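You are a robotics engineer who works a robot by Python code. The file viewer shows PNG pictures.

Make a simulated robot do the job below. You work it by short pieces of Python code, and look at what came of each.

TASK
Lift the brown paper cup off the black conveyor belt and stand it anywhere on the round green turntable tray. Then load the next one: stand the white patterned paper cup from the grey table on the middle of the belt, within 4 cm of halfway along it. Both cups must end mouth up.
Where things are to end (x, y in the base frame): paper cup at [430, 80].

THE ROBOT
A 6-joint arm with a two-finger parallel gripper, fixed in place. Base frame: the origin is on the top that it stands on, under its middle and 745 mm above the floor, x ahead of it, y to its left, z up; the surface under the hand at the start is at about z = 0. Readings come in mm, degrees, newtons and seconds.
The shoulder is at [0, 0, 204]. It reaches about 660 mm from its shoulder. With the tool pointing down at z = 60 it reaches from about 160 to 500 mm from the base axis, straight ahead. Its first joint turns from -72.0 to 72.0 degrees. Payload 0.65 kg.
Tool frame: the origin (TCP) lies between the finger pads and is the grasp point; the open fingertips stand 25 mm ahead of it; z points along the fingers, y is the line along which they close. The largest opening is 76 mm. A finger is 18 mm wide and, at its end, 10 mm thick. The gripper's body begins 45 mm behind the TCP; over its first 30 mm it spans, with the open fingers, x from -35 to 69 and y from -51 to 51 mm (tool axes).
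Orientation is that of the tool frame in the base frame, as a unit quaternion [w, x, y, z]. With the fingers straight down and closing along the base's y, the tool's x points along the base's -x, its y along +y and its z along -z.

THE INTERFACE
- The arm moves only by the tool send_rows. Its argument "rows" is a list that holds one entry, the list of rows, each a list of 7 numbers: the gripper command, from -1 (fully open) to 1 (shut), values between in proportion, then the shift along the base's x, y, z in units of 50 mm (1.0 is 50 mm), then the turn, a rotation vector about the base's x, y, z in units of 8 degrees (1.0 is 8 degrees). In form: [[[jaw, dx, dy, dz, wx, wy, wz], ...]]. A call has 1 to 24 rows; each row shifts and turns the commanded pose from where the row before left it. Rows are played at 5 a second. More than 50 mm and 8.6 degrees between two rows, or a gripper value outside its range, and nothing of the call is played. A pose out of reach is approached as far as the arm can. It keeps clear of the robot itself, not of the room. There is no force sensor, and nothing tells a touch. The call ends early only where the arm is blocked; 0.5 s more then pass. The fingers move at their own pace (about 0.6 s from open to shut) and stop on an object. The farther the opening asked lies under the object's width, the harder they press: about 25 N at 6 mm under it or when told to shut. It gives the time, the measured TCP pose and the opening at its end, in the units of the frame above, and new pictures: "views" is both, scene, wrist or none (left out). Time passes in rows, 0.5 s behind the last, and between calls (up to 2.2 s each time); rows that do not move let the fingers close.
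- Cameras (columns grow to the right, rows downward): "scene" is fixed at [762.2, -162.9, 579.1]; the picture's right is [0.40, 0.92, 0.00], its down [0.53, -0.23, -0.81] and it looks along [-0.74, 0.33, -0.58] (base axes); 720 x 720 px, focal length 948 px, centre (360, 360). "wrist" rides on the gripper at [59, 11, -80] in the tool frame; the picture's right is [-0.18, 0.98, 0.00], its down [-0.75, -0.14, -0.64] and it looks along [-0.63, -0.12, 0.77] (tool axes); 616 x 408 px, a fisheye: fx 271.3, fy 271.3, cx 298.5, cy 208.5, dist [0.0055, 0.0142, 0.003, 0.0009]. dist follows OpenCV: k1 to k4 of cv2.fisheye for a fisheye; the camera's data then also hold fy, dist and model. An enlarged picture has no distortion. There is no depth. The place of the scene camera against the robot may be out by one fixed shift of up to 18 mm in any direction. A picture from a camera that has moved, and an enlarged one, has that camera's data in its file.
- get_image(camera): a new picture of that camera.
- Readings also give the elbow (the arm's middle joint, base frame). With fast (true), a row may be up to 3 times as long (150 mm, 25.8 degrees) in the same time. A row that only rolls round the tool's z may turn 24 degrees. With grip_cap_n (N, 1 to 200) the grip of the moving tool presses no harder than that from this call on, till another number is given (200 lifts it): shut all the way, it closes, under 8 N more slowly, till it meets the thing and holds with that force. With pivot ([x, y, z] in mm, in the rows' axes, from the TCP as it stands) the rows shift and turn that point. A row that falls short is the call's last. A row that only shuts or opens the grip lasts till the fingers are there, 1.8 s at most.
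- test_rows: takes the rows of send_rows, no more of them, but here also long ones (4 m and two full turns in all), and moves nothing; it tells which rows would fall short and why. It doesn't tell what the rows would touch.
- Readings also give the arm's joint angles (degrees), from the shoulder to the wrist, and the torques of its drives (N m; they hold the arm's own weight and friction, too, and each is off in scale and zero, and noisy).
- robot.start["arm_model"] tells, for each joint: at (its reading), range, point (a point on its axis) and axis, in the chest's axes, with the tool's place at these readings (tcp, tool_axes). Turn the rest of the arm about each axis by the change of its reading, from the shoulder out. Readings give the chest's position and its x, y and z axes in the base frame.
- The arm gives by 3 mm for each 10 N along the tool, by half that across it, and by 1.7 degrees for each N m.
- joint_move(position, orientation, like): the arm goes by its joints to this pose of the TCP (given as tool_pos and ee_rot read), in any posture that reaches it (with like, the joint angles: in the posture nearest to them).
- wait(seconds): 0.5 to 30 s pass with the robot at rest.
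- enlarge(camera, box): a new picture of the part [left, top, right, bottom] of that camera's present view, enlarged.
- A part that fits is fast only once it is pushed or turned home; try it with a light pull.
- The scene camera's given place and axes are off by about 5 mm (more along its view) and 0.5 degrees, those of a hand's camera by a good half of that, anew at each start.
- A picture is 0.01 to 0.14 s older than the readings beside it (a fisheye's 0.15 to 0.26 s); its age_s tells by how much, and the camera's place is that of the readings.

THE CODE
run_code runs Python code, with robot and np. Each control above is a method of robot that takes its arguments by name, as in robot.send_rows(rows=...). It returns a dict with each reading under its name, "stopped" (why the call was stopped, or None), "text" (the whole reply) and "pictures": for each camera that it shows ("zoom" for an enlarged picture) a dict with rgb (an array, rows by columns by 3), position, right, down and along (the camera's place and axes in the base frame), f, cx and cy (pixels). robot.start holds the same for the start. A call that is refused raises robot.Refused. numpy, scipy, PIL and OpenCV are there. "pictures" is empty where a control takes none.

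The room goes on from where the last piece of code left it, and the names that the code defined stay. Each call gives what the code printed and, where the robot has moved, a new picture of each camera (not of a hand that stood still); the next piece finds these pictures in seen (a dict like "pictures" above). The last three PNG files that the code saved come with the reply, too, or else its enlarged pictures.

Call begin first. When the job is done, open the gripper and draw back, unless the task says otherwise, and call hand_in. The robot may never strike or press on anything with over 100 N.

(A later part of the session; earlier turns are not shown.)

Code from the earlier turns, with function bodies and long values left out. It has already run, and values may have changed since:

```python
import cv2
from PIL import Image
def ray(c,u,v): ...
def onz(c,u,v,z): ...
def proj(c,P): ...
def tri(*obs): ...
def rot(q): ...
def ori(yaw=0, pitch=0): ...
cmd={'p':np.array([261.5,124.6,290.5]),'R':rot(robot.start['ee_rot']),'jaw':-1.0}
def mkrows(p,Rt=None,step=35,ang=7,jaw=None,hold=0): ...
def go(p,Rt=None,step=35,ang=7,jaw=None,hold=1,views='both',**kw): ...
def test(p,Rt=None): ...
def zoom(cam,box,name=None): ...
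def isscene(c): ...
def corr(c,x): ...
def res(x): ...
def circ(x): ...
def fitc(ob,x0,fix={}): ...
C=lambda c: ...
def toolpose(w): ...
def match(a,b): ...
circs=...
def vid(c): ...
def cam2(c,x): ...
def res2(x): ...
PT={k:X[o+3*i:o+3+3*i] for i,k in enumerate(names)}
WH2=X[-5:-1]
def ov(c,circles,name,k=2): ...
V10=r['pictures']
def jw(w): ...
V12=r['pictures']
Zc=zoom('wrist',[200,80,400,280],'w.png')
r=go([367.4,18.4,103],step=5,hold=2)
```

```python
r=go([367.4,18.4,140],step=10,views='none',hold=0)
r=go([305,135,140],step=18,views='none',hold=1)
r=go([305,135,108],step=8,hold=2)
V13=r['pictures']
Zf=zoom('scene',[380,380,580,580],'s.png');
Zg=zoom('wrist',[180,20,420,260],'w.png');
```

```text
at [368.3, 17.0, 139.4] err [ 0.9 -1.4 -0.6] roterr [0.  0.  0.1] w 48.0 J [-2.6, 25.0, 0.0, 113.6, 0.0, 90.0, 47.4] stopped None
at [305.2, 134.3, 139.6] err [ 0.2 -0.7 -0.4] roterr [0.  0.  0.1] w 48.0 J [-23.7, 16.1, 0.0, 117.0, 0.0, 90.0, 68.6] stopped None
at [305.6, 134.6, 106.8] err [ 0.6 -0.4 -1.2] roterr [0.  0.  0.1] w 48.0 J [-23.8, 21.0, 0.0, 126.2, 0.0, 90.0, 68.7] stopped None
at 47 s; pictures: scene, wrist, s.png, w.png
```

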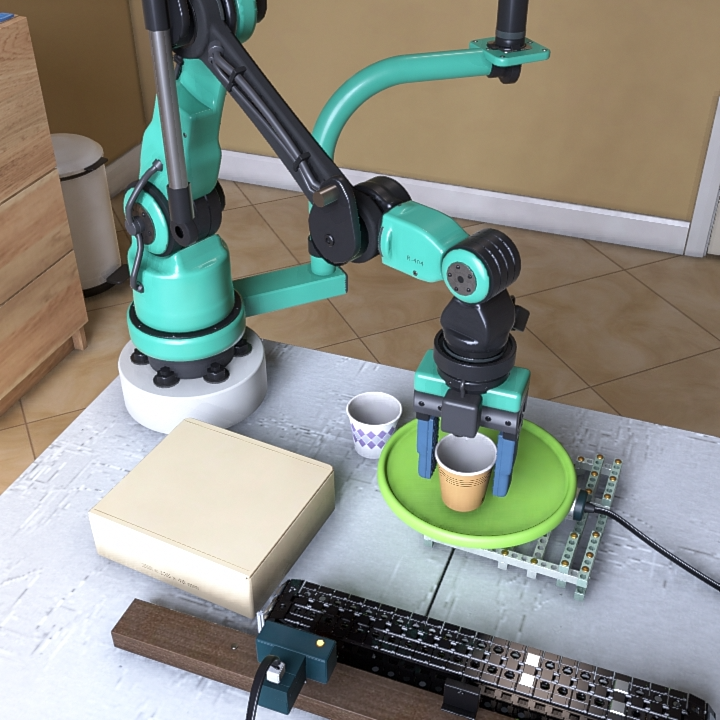

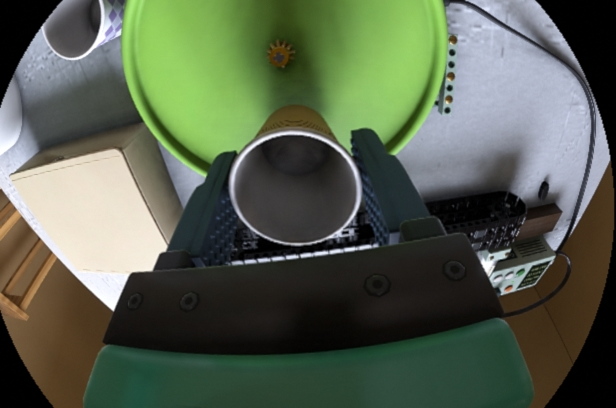

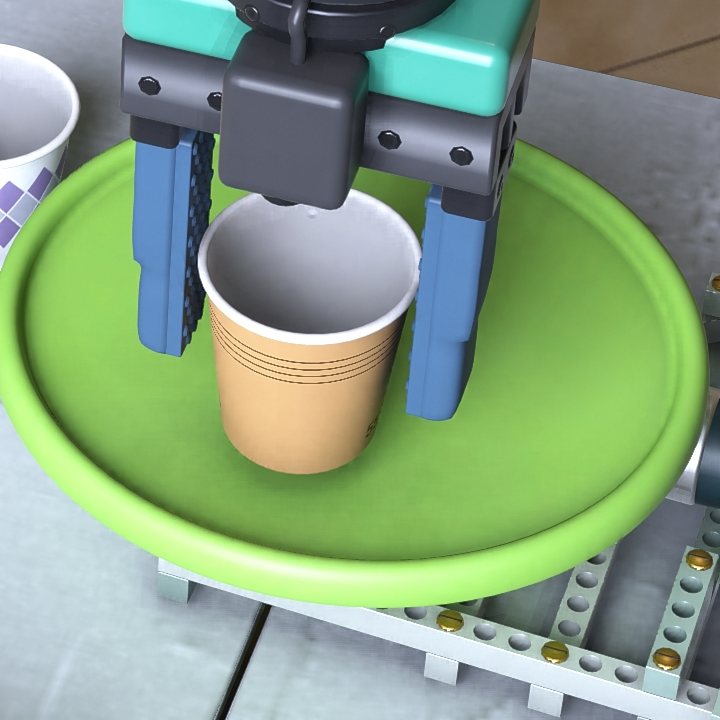

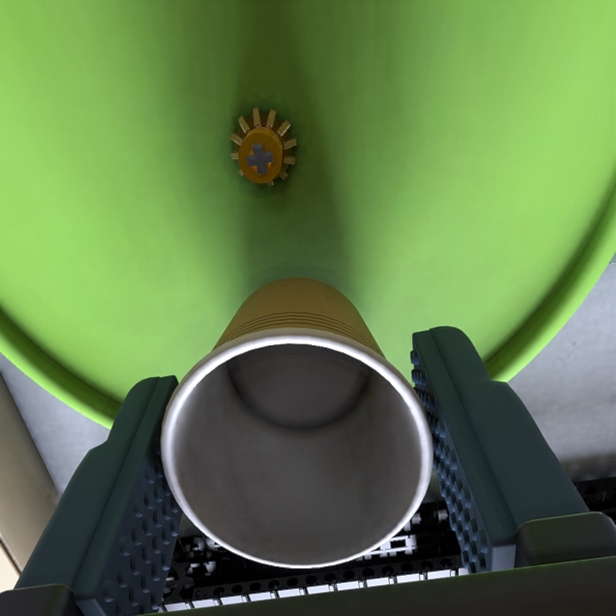

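```python
ims=[];
for zc in (100,98,96.5,95):
    r=go([305,135,zc],step=3,hold=2,views='none')
    a=zoom('scene',[405,430,525,550]);b=zoom('wrist',[220,90,380,250])
    ims.append(np.vstack([cv2.resize(a['rgb'],(480,480),interpolation=cv2.INTER_AREA),cv2.resize(b['rgb'],(480,480),interpolation=cv2.INTER_AREA)]))
    col=a['rgb'][:,340:360].astype(int).mean(1); m=np.where(col[:,0]-col[:,1]>10)[0]
    col=b['rgb'][:,290:310].astype(int).mean(1); m2=np.where(col[:,0]-col[:,1]>5)[0]
    print('base bottom px',m.max(),'wrist base top px',m2.min())
Image.fromarray(np.hstack(ims)).save('steps.png')
```

```text
at [305.7, 133.7, 100.0] err [ 0.7 -1.3  0. ] roterr [0.  0.  0.1] w 48.0 J [-23.7, 22.4, 0.0, 128.2, 0.0, 90.0, 68.6] stopped None
base bottom px 534 wrist base top px 82
at [305.3, 133.5, 97.1] err [ 0.3 -1.5 -0.9] roterr [0.  0.  0.1] w 48.0 J [-23.7, 22.8, 0.0, 128.8, 0.0, 90.0, 68.5] stopped None
base bottom px 547 wrist base top px 82
at [304.1, 133.8, 96.6] err [-0.9 -1.2  0.1] roterr [0.  0.  0.1] w 48.0 J [-23.8, 22.8, 0.0, 129.1, 0.0, 90.0, 68.7] stopped None
base bottom px 545 wrist base top px 87
at [305.7, 134.2, 95.0] err [ 0.7 -0.8  0. ] roterr [0.  0.  0.1] w 48.1 J [-23.7, 23.3, 0.0, 129.5, 0.0, 90.0, 68.6] stopped None
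base bottom px 547 wrist base top px 86
at 50 s; pictures: scene, wrist, steps.png
```

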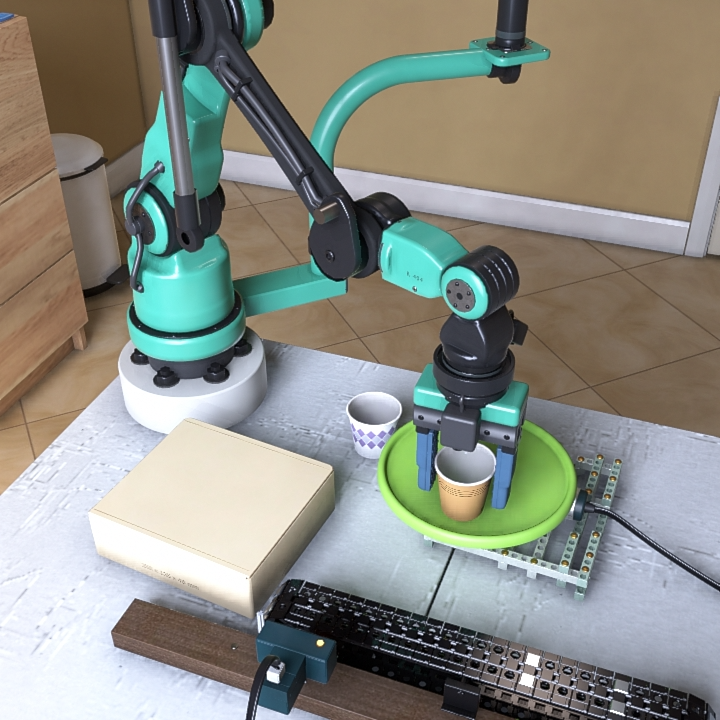

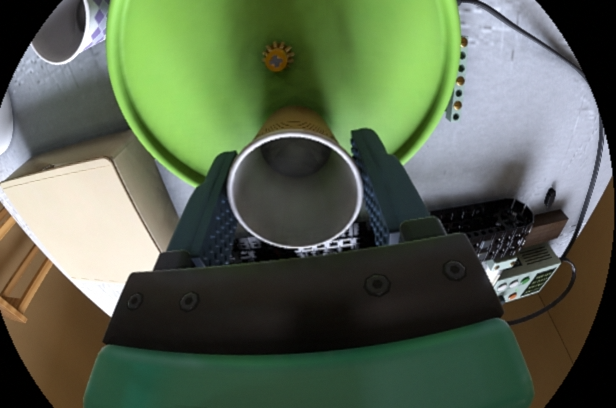

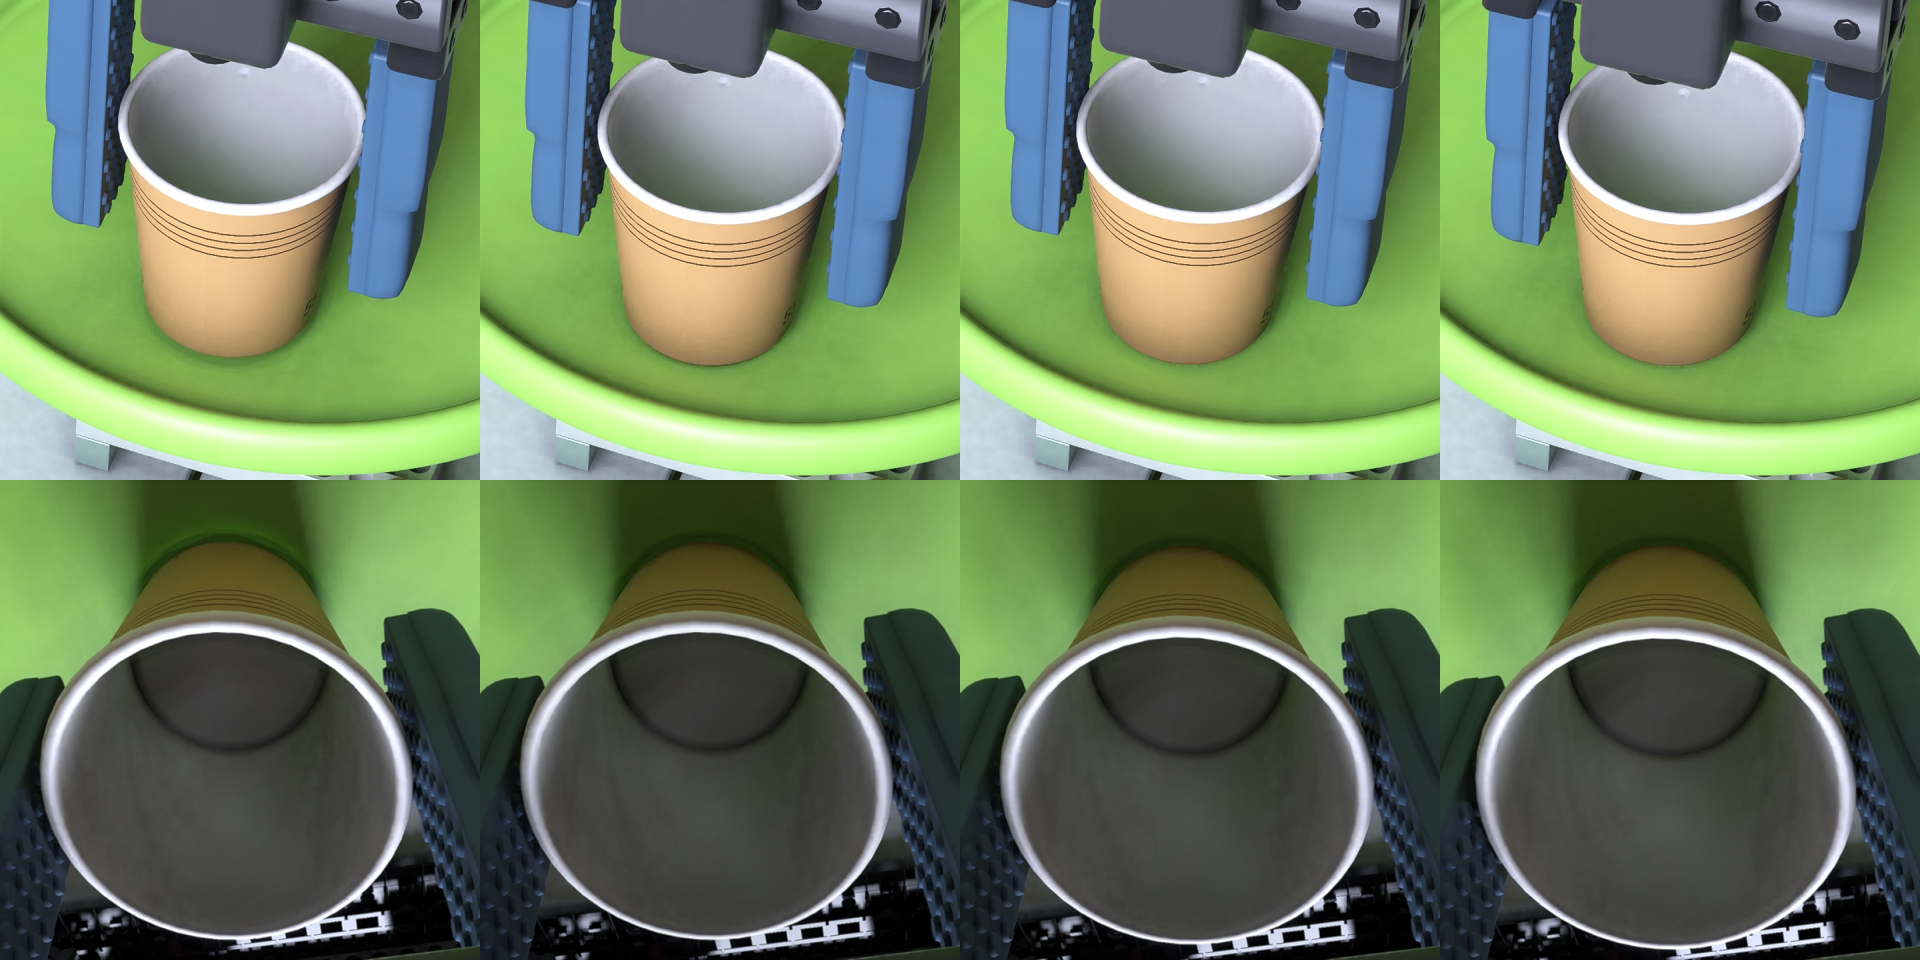

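```python
r=robot.send_rows(rows=[[[jw(w),0,0,0,0,0,0] for w in (54,60,68,76,76)]],grip_cap_n=3,views='none');cmd['jaw']=-1.0
print(r['gripper_width'])
assert r['gripper_width']>68
r=go([305,135,165],step=12,hold=2)
V14=r['pictures']
Zh=zoom('scene',[380,380,580,580],'s.png');
Zi=zoom('wrist',[200,20,400,220],'w.png');
```

```text
75.9
at [304.8, 133.8, 164.9] err [-0.2 -1.2 -0.1] roterr [0.  0.  0.1] w 75.9 J [-23.7, 12.9, 0.0, 110.0, 0.0, 90.0, 68.6] stopped None
at 54 s; pictures: scene, wrist, s.png, w.png
```

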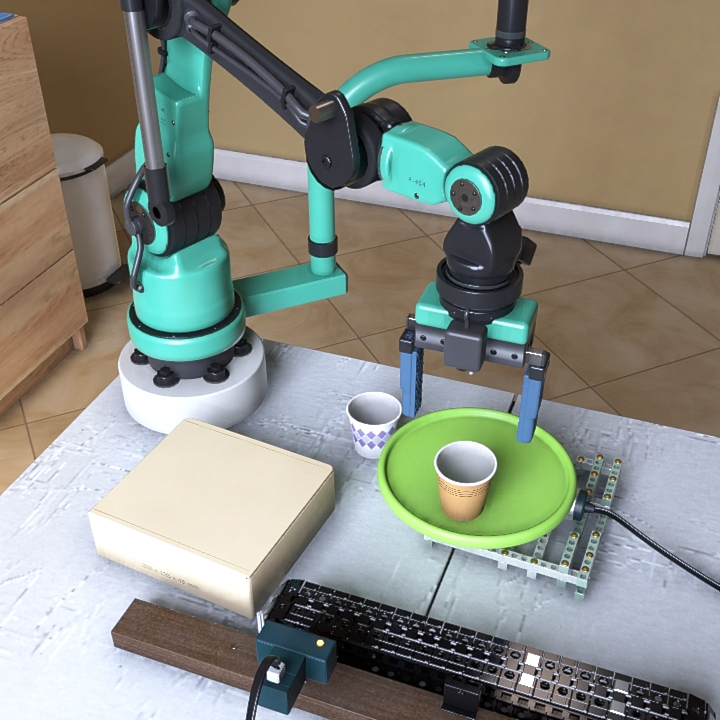

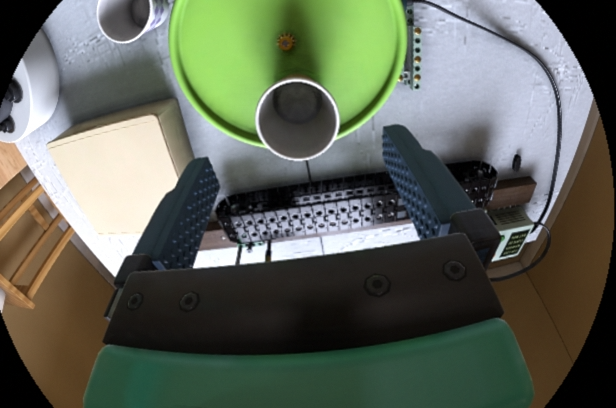

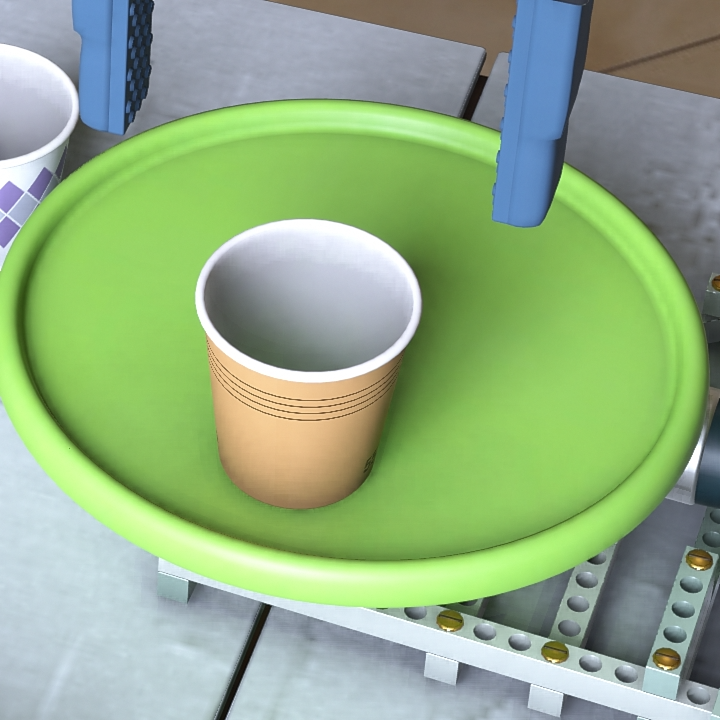

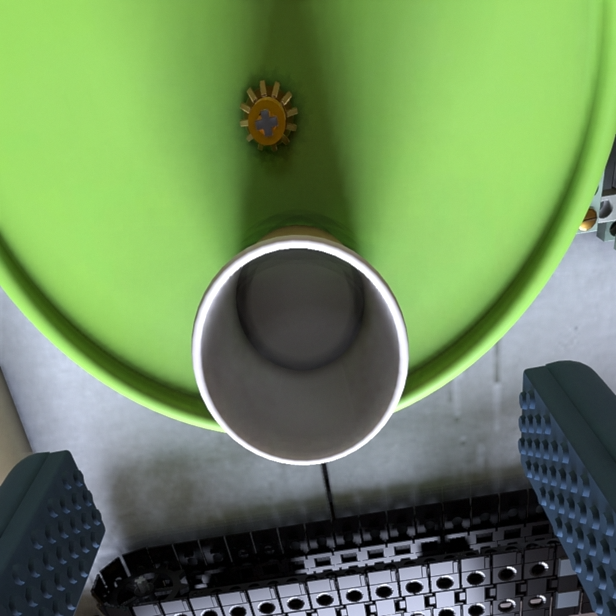

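```python
r=go([170,128,165],ori(18),step=25,hold=0,views='none')
test([151.6,128.5,40],ori(18))
r=go([151.6,128.5,100],ori(18),step=15,hold=3)
V15=r['pictures']
ov(V15['wrist'],[WH2],'o.png')
```

```text
at [168.0, 126.6, 164.6] err [-2.  -1.4 -0.4] roterr [0.1 0.2 0.2] w 75.9 J [-36.7, -23.7, 0.0, 106.6, 0.2, 90.1, 18.5] stopped None
every row is in reach
at [151.3, 127.6, 99.9] err [-0.3 -0.9 -0.1] roterr [ 0.2  0.3 -0.1] w 75.9 J [-40.0, -15.2, 0.0, 131.2, 0.3, 90.1, 22.0] stopped None
at 58 s; pictures: scene, wrist, o.png
```

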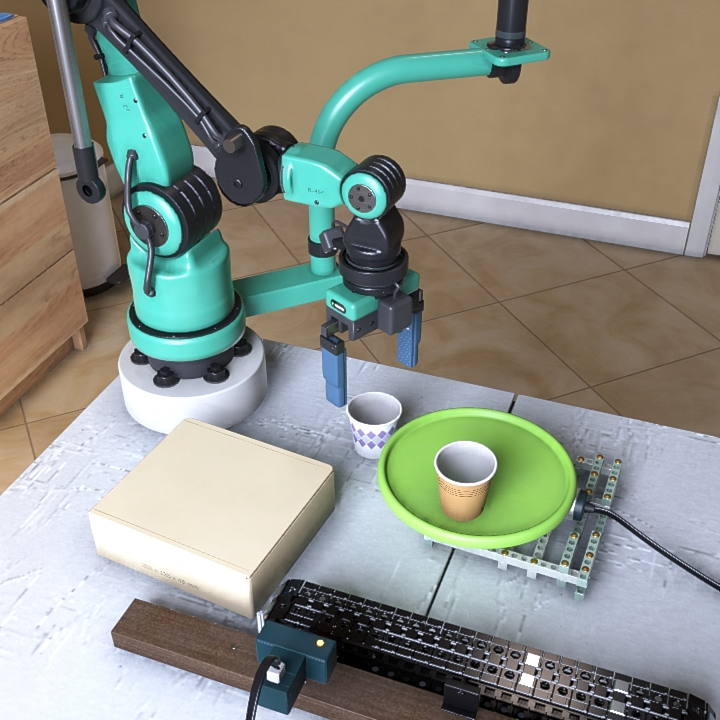

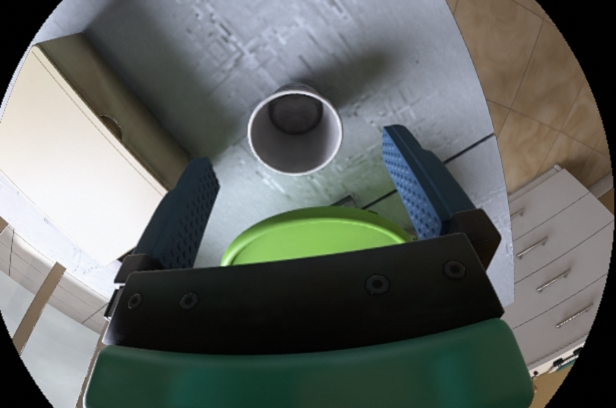

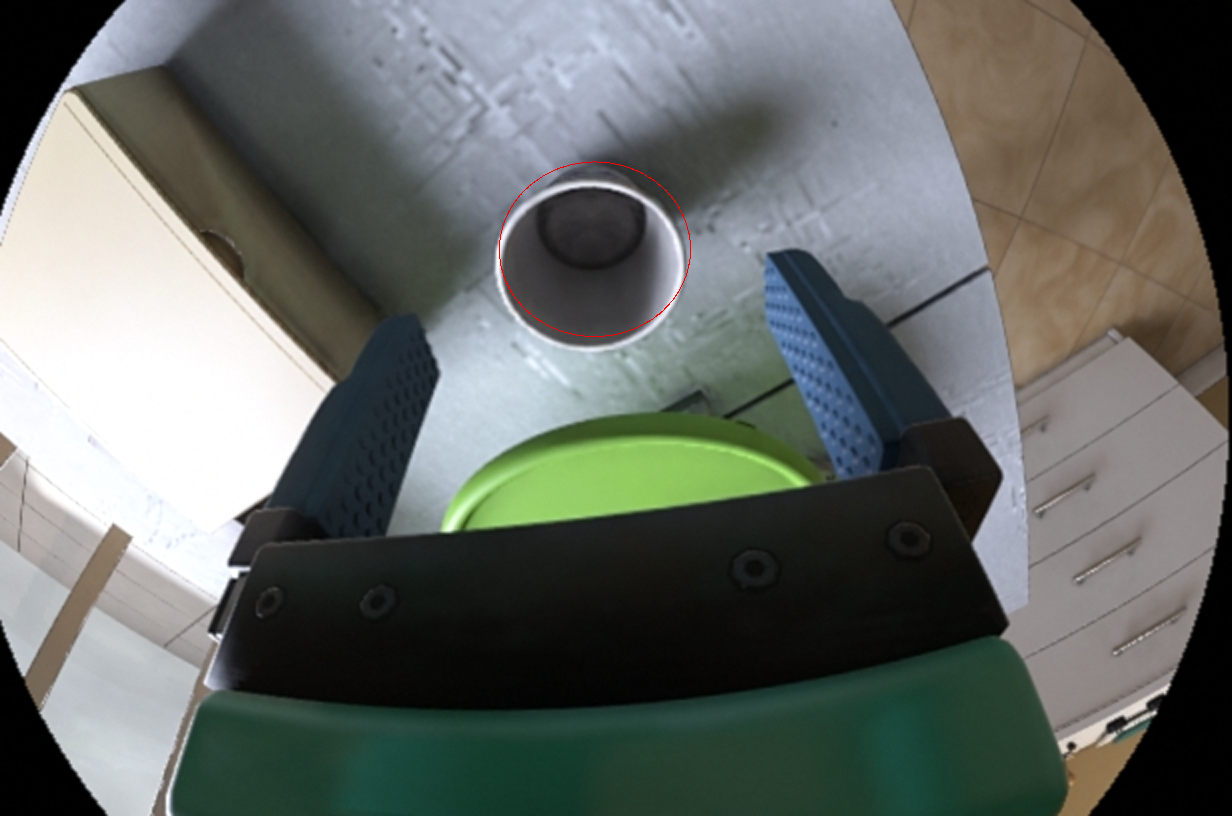

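```python
r=robot.wait(seconds=1);print(r['tool_pos'],r['ee_rot'])
Zj=zoom('wrist',[225,60,365,200],'w.png')
Zk=zoom('scene',[315,365,435,485],'s.png')
print(Zj['position'],V15['wrist']['position'],Zj['along'],V15['wrist']['along'])
p=proj(C(Zj),circ(WH2));print(p.min(0),p.max(0))
p=proj(C(Zk),circ(WH2));print(p.min(0),p.max(0))
```

```text
[151.3, 127.5, 100.0] [-0.002, -0.156, 0.988, 0.002]
[ 92.  119.6 178.3] [ 92.  119.6 178.2] [ 0.6351  0.0839 -0.7679] [ 0.6351  0.0839 -0.7679]
[128.60604323 121.38367387] [510.6068118  492.84010083]
[185.57068892 158.8161633 ] [524.55778735 371.11821891]
at 59 s; pictures: scene, wrist, w.png, s.png
```

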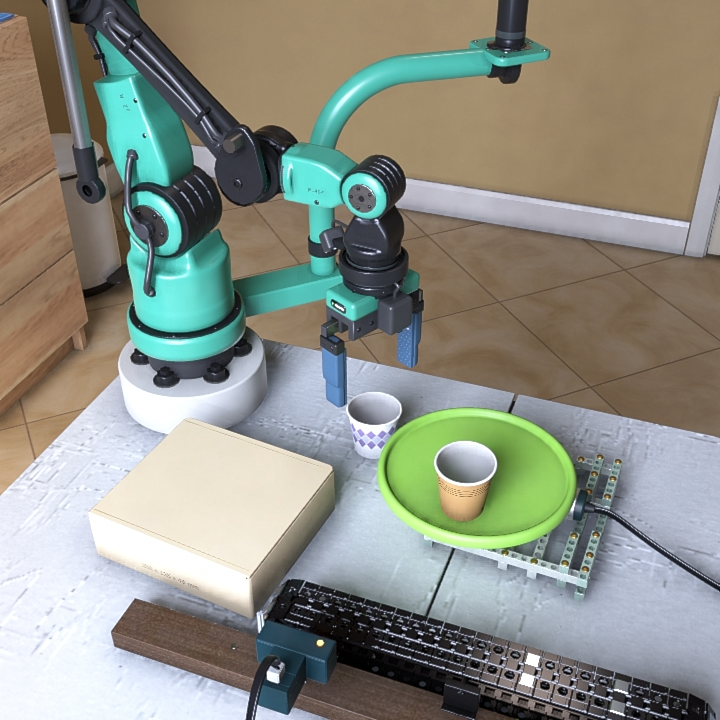

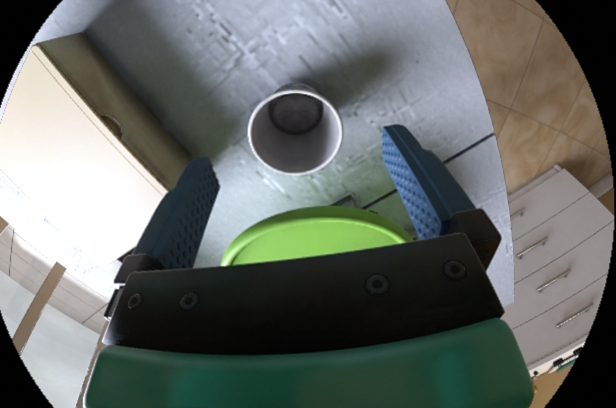

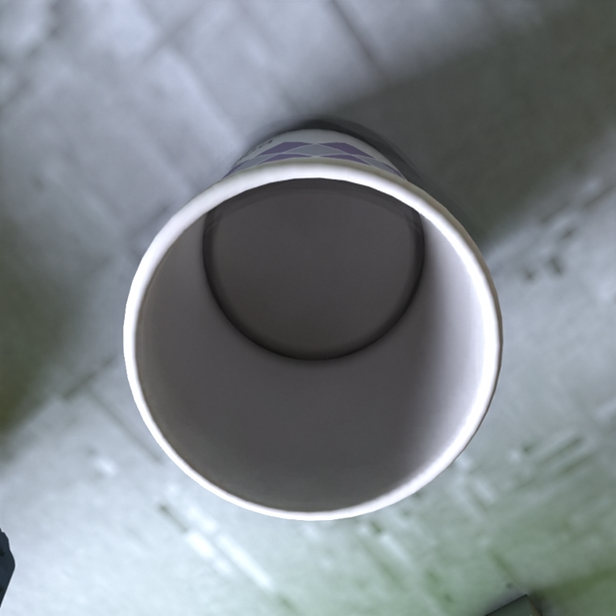

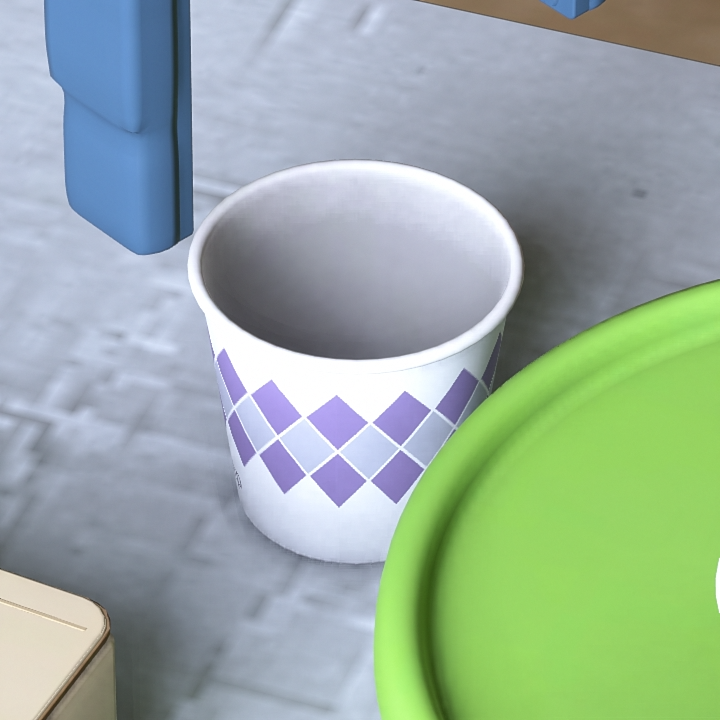

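```python
e=(123.5,503,160,520)
fitc([(Zj,e)],WH2,{3:25.8});fitc([(Zj,e)],WH2,{2:45});fitc([(Zj,e),(Zk,(188,523,159,372))],WH2)
fitc([(Zj,e),(Zk,(188,523,159,372))]+circs['wh'],WH2)
r=go([155,128.7,78],ori(18),step=10,hold=3)
V16=r['pictures']
Zl=zoom('wrist',[220,70,380,230],'w.png')
```

```text
[155.1 127.5  47.2  25.8] [ 0.  -0.  -0.   0.1]
[156.2 127.6  45.   26.2] [ 0.1 -0.1 -0.   0.1]
[154.9 127.   47.3  25.7] [-0.3 -0.6 -0.2 -0.2  0.4  0.7  0.  -0.3]
[152.5 127.9  45.7  25.7] [ 0.8  0.8 -3.7 -2.8  0.2  0.4 -0.3 -0.7  0.5  0.   2.   1.7  0.2 -0.9
  2.5  0.2  0.4 -0.3 -0.7  0.2 -1.5  0.3 -0.5]
at [155.1, 128.3, 78.4] err [ 0.1 -0.4  0.4] roterr [ 0.2  0.3 -0.1] w 75.9 J [-39.3, -5.6, 0.0, 142.9, 0.3, 90.2, 21.2] stopped None
at 61 s; pictures: scene, wrist, w.png
```

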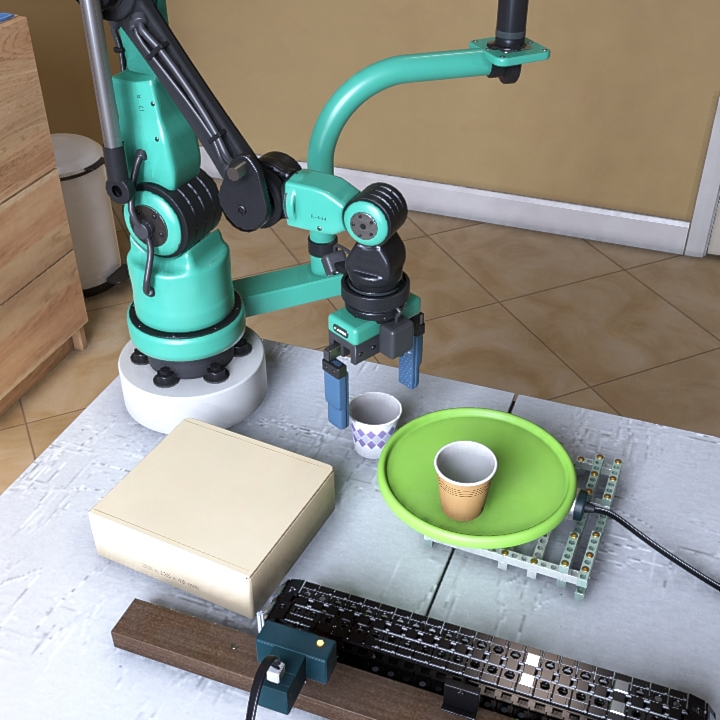

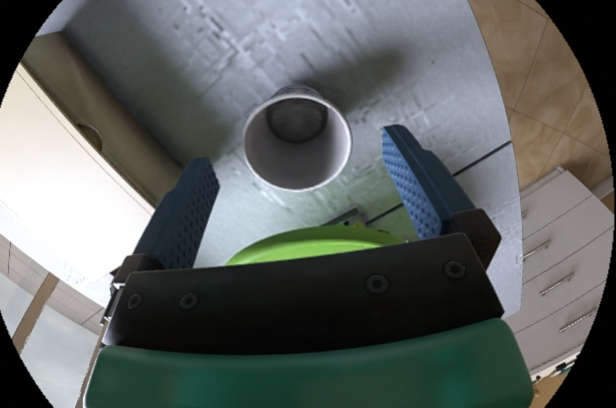

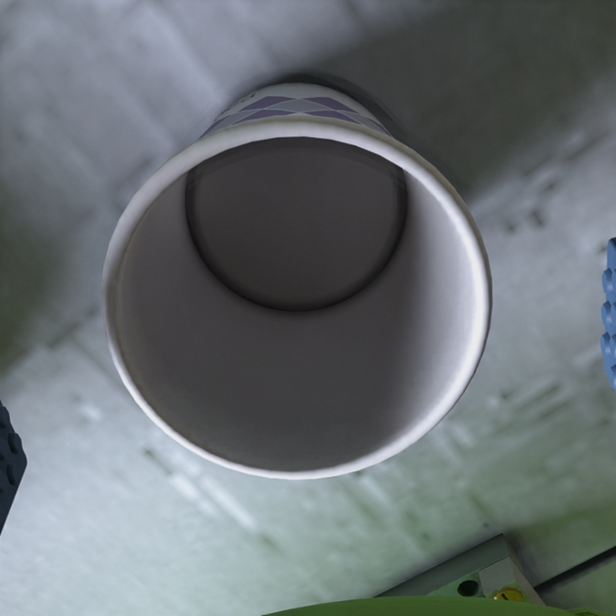

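```python
fitc([(Zl,(103,492.5,116,479))],WH2,{3:25.8})
r=go([155.2,128.7,42],ori(18),step=8,hold=3)
V17=r['pictures']
Zm=zoom('wrist',[200,80,400,280],'w.png')
Zn=zoom('scene',[295,335,455,495],'s.png')
```

```text
[153.1 127.9  46.6  25.8] [-0.1  0.1  0.1 -0.1]
at [154.7, 127.2, 40.8] err [-0.5 -1.5 -1.2] roterr [ 0.2  0.3 -0.1] w 75.9 J [-39.2, 12.5, 0.0, 163.4, 0.3, 90.2, 21.2] stopped None
at 62 s; pictures: scene, wrist, w.png, s.png
```

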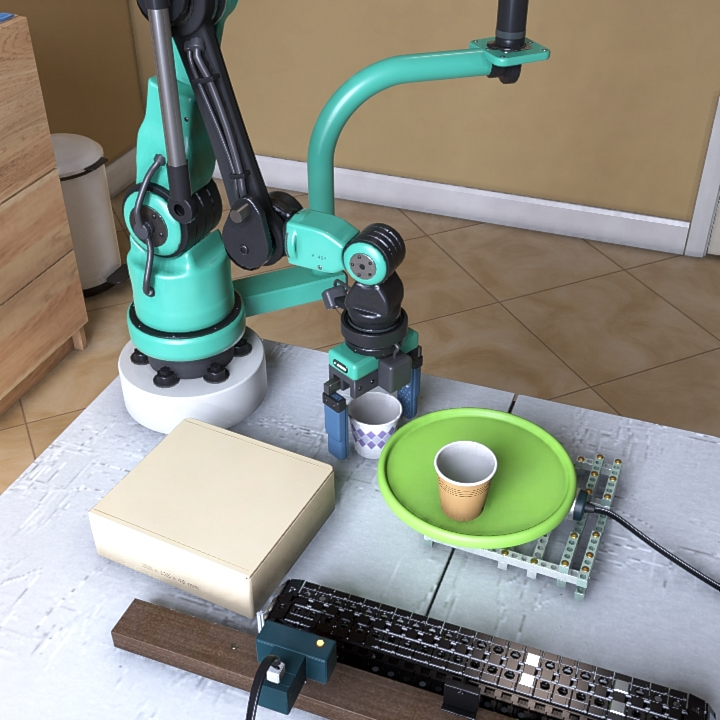

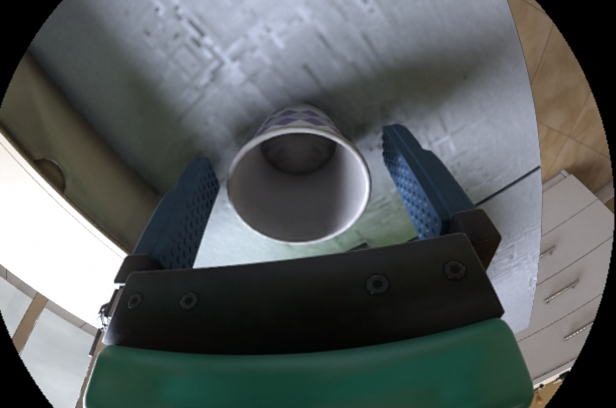

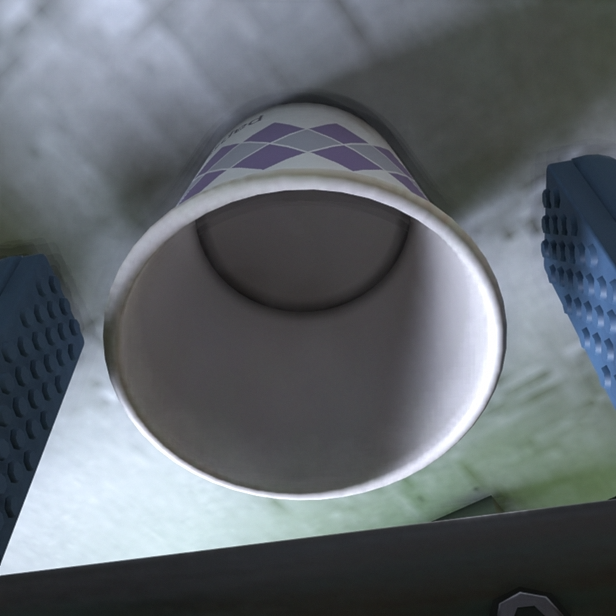

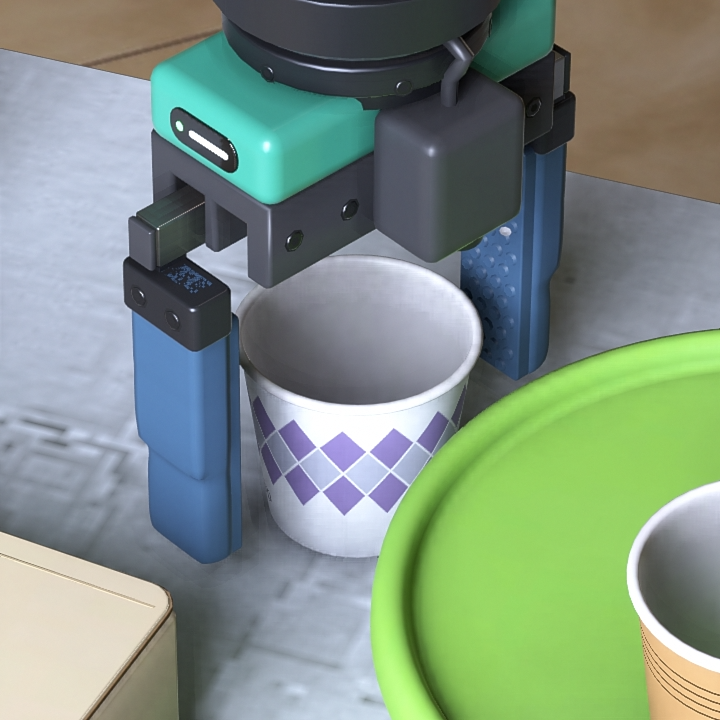

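```python
r=robot.send_rows(rows=[[[jw(57),0,0,0,0,0,0]]*3],grip_cap_n=1,views='none');print(r['gripper_width'])
r=robot.send_rows(rows=[[[jw(48.5),0,0,0,0,0,0]]*5],grip_cap_n=1,views='none');cmd['jaw']=jw(48.5)
print(r['gripper_width'],r['tool_pos']);zgrip=r['tool_pos'][2]
Zo=zoom('wrist',[200,80,400,280],'w0.png')
r=go([155.2,128.7,58],step=5,hold=2)
Zp=zoom('wrist',[200,80,400,280],'w.png')
Zq=zoom('scene',[295,335,455,495],'s.png')
```

```text
60.0
51.5 [154.7, 127.2, 40.9]
at [155.3, 127.3, 57.8] err [ 0.1 -1.4 -0.2] roterr [ 0.2  0.3 -0.1] w 51.5 J [-39.2, 3.9, 0.0, 154.1, 0.3, 90.2, 21.2] stopped None
at 69 s; pictures: scene, wrist, w0.png, w.png, s.png
```

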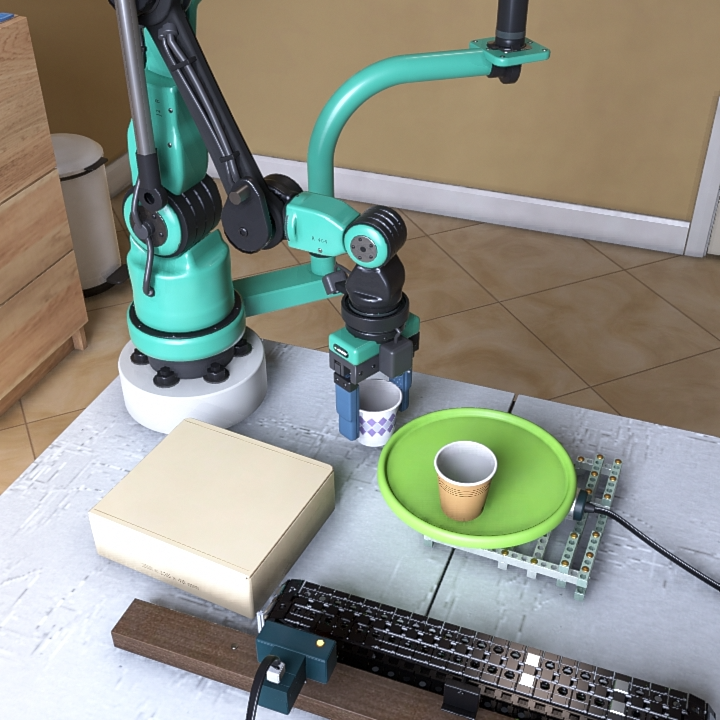

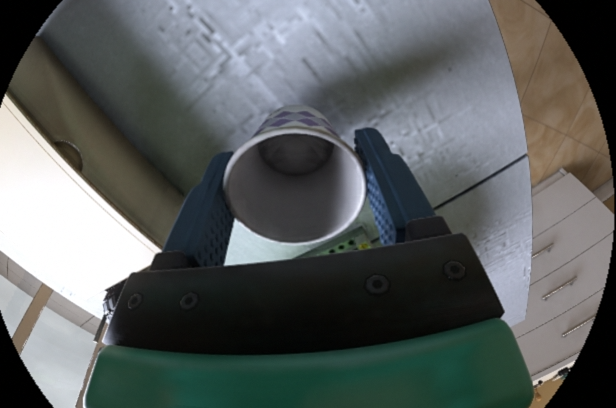

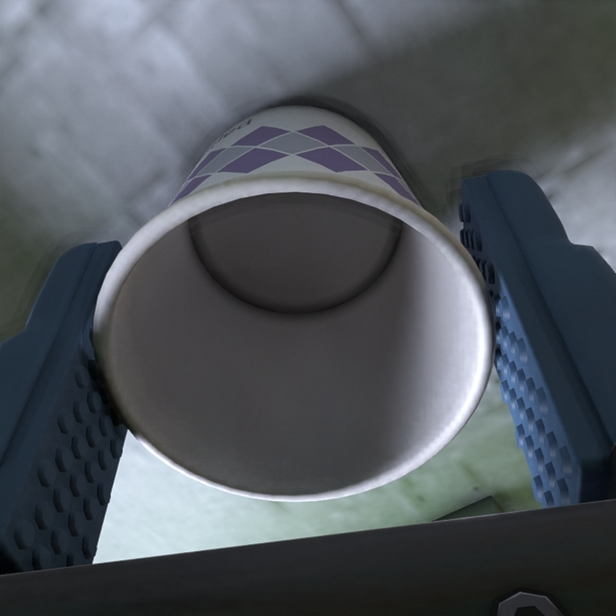

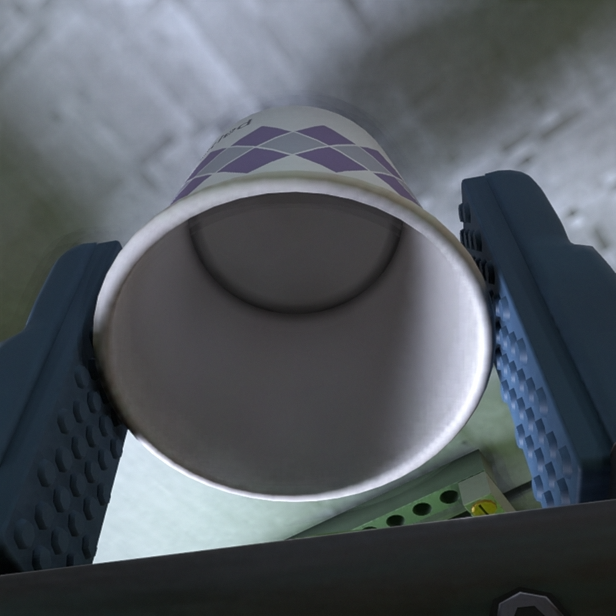

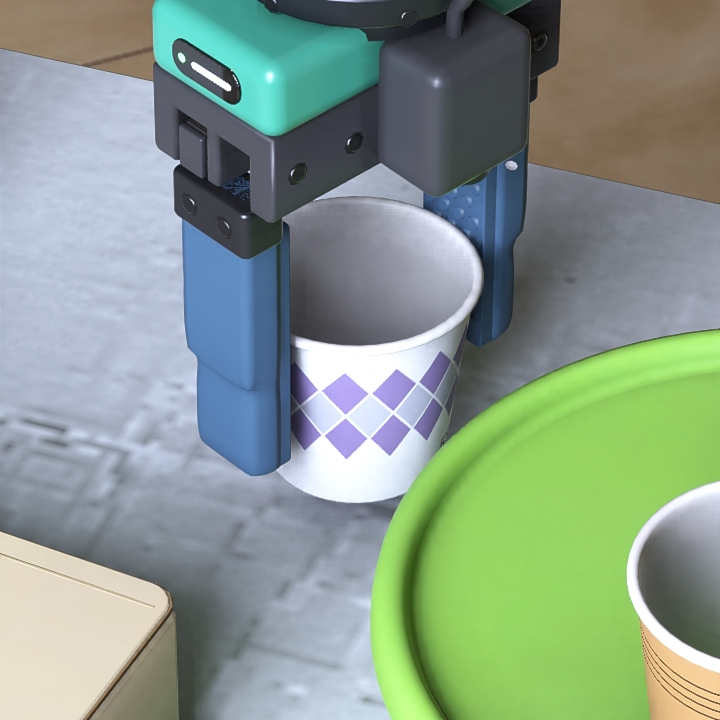

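```python
r=go([158,128.7,175],step=15,hold=0,views='none')
r=go([430,81,170],ori(-45),step=18,ang=5,hold=1,views='none')
r=go([430,81.5,104],ori(-45),step=10,hold=3)
V18=r['pictures']
Zr=zoom('wrist',[180,40,420,280],'w.png')
Zs=zoom('scene',[385,550,555,720],'s.png')
```

```text
at [157.8, 128.3, 173.9] err [-0.2 -0.4 -1.1] roterr [ 0.2  0.3 -0.1] w 51.5 J [-38.7, -27.6, 0.0, 101.8, 0.3, 90.2, 20.7] stopped None
at [428.6, 79.1, 168.8] err [-1.4 -1.9 -1.2] roterr [ 0.1 -0.1 -0. ] w 51.5 J [-10.3, 42.9, 0.0, 94.5, 0.0, 89.8, 55.4] stopped None
at [429.1, 79.5, 103.2] err [-0.9 -2.  -0.8] roterr [ 0.1 -0.3  0.1] w 51.5 J [-10.5, 47.8, 0.0, 109.9, 0.0, 89.8, 55.5] stopped None
at 76 s; pictures: scene, wrist, w.png, s.png
```

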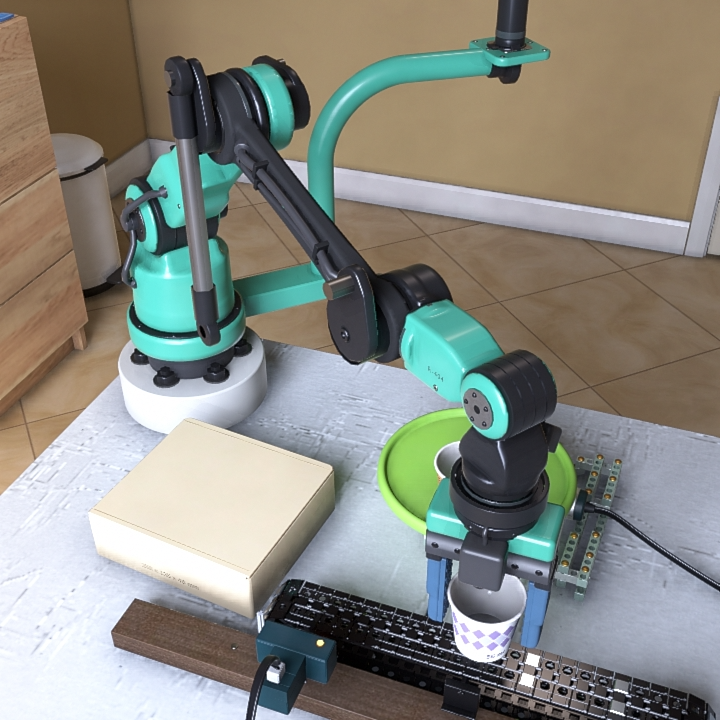

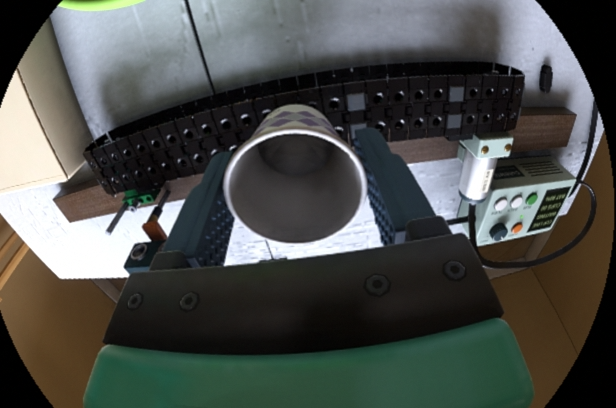

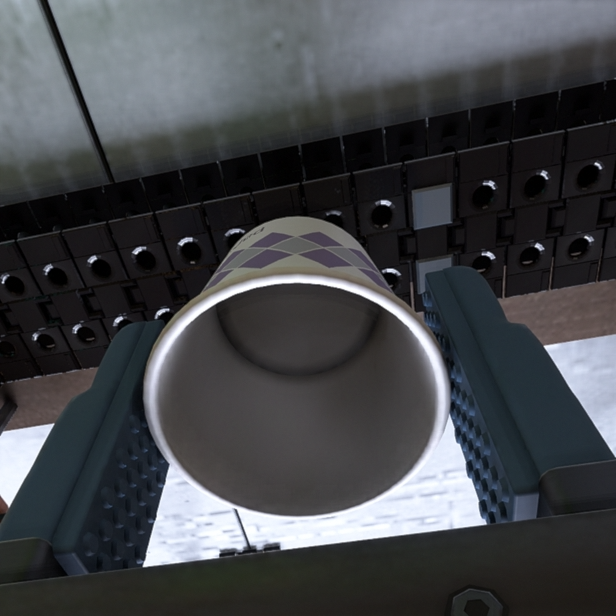

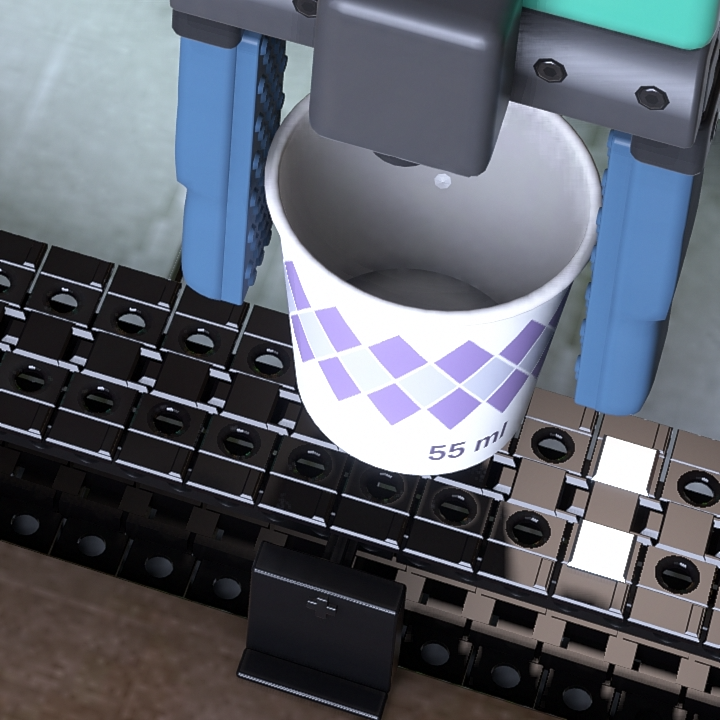

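```python
lat=lambda P:round(float((P[0]-P[1])/2**.5),1)
alo=lambda P:round(float((P[0]+P[1])/2**.5),1)
c=C(Zr)
for nm,u,v in [('A1',432.5,206),('hole1',189,250),('hole1',485,194),('hole2',123,327),('hole2',485,263),('edge',205,202),('edge',400,163),('edge2',560,289),('edge2',40,376)]:
    P=onz(c,u,v,46.7);print(nm,P.round(1),lat(P),alo(P))
P=onz(c,290,217,62.3);print('base near edge',P.round(1),lat(P),alo(P))
x=fitc([(Zr,(144,451,268,517))],[430,80,108,25.8],{3:25.8});print(lat(x),alo(x))
c=C(Zs)
for nm,u,v in [('A1',626,463),('A2',601,553)]:
    P=onz(c,u,v,46.7);print(nm,P.round(1),lat(P),alo(P))
x=fitc([(Zs,(265,602,None,322))],[430,80,108,25.8],{2:108.5});print(lat(x),alo(x))
print('target',lat([430,80]),alo([430,80]),'belt',lat((PT['A1']+PT['A2'])/2))
```

```text
A1 [445.5 109.8  46.7] 237.4 392.6
hole1 [402.2  67.5  46.7] 236.7 332.1
hole1 [453.9 118.8  46.7] 236.9 404.9
hole2 [397.   38.   46.7] 253.9 307.6
hole2 [466.2 106.9  46.7] 254.1 405.3
edge [400.1  80.   46.7] 226.3 339.4
edge [432.8 112.6  46.7] 226.4 385.7
edge2 [487.8 113.1  46.7] 265.0 424.9
edge2 [383.3   9.4  46.7] 264.4 277.6
base near edge [416.   92.8  62.3] 228.6 359.8
[427.2  79.2 109.3  25.8] [ 0. -0. -0.  0.]
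246.0 358.1
A1 [446.9 110.2  46.7] 238.1 393.9
A2 [459.6  97.4  46.7] 256.1 393.9
[428.5  80.1 108.5  25.6] [-0.  0. -0.]
246.3 359.7
target 247.5 360.6 belt 246.8
at 76 s; pictures: none, as the robot has not moved
```

```python
ims=[]
for zc in (93,90.5,89,87.5):
    r=go([430.4,82,zc],step=4,hold=2,views='none')
    a=zoom('scene',[420,585,540,705]);b=zoom('wrist',[220,90,380,250])
    ims.append(np.vstack([cv2.resize(a['rgb'],(480,480),interpolation=cv2.INTER_AREA),cv2.resize(b['rgb'],(480,480),interpolation=cv2.INTER_AREA)]))
    col=a['rgb'][:,345:365].astype(float).mean((1,2)); m=np.where(np.convolve(col>170,np.ones(12),'valid')==12)[0]
    print('base bottom px',m.max()+11)
Image.fromarray(np.hstack(ims)).save('steps.png')
```

```text
at [430.0, 81.6, 93.0] err [-0.4 -0.4  0. ] roterr [ 0.1 -0.1  0.1] w 51.5 J [-10.7, 49.5, 0.0, 112.1, 0.0, 89.8, 55.7] stopped None
base bottom px 522
at [430.0, 80.7, 90.3] err [-0.4 -1.3 -0.2] roterr [ 0.1 -0.3  0.1] w 51.5 J [-10.7, 49.8, 0.0, 112.6, 0.0, 89.8, 55.7] stopped None
base bottom px 537
at [429.8, 80.1, 87.4] err [-0.6 -1.9 -1.6] roterr [ 0.1 -0.1  0.1] w 51.5 J [-10.7, 50.1, 0.0, 113.0, 0.0, 89.8, 55.7] stopped None
base bottom px 549
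at [430.4, 81.8, 87.9] err [ 0.  -0.2  0.4] roterr [ 0.1 -0.1  0.1] w 50.7 J [-10.7, 50.2, 0.0, 113.2, 0.0, 89.8, 55.7] stopped None
base bottom px 549
at 80 s; pictures: scene, wrist, steps.png
```

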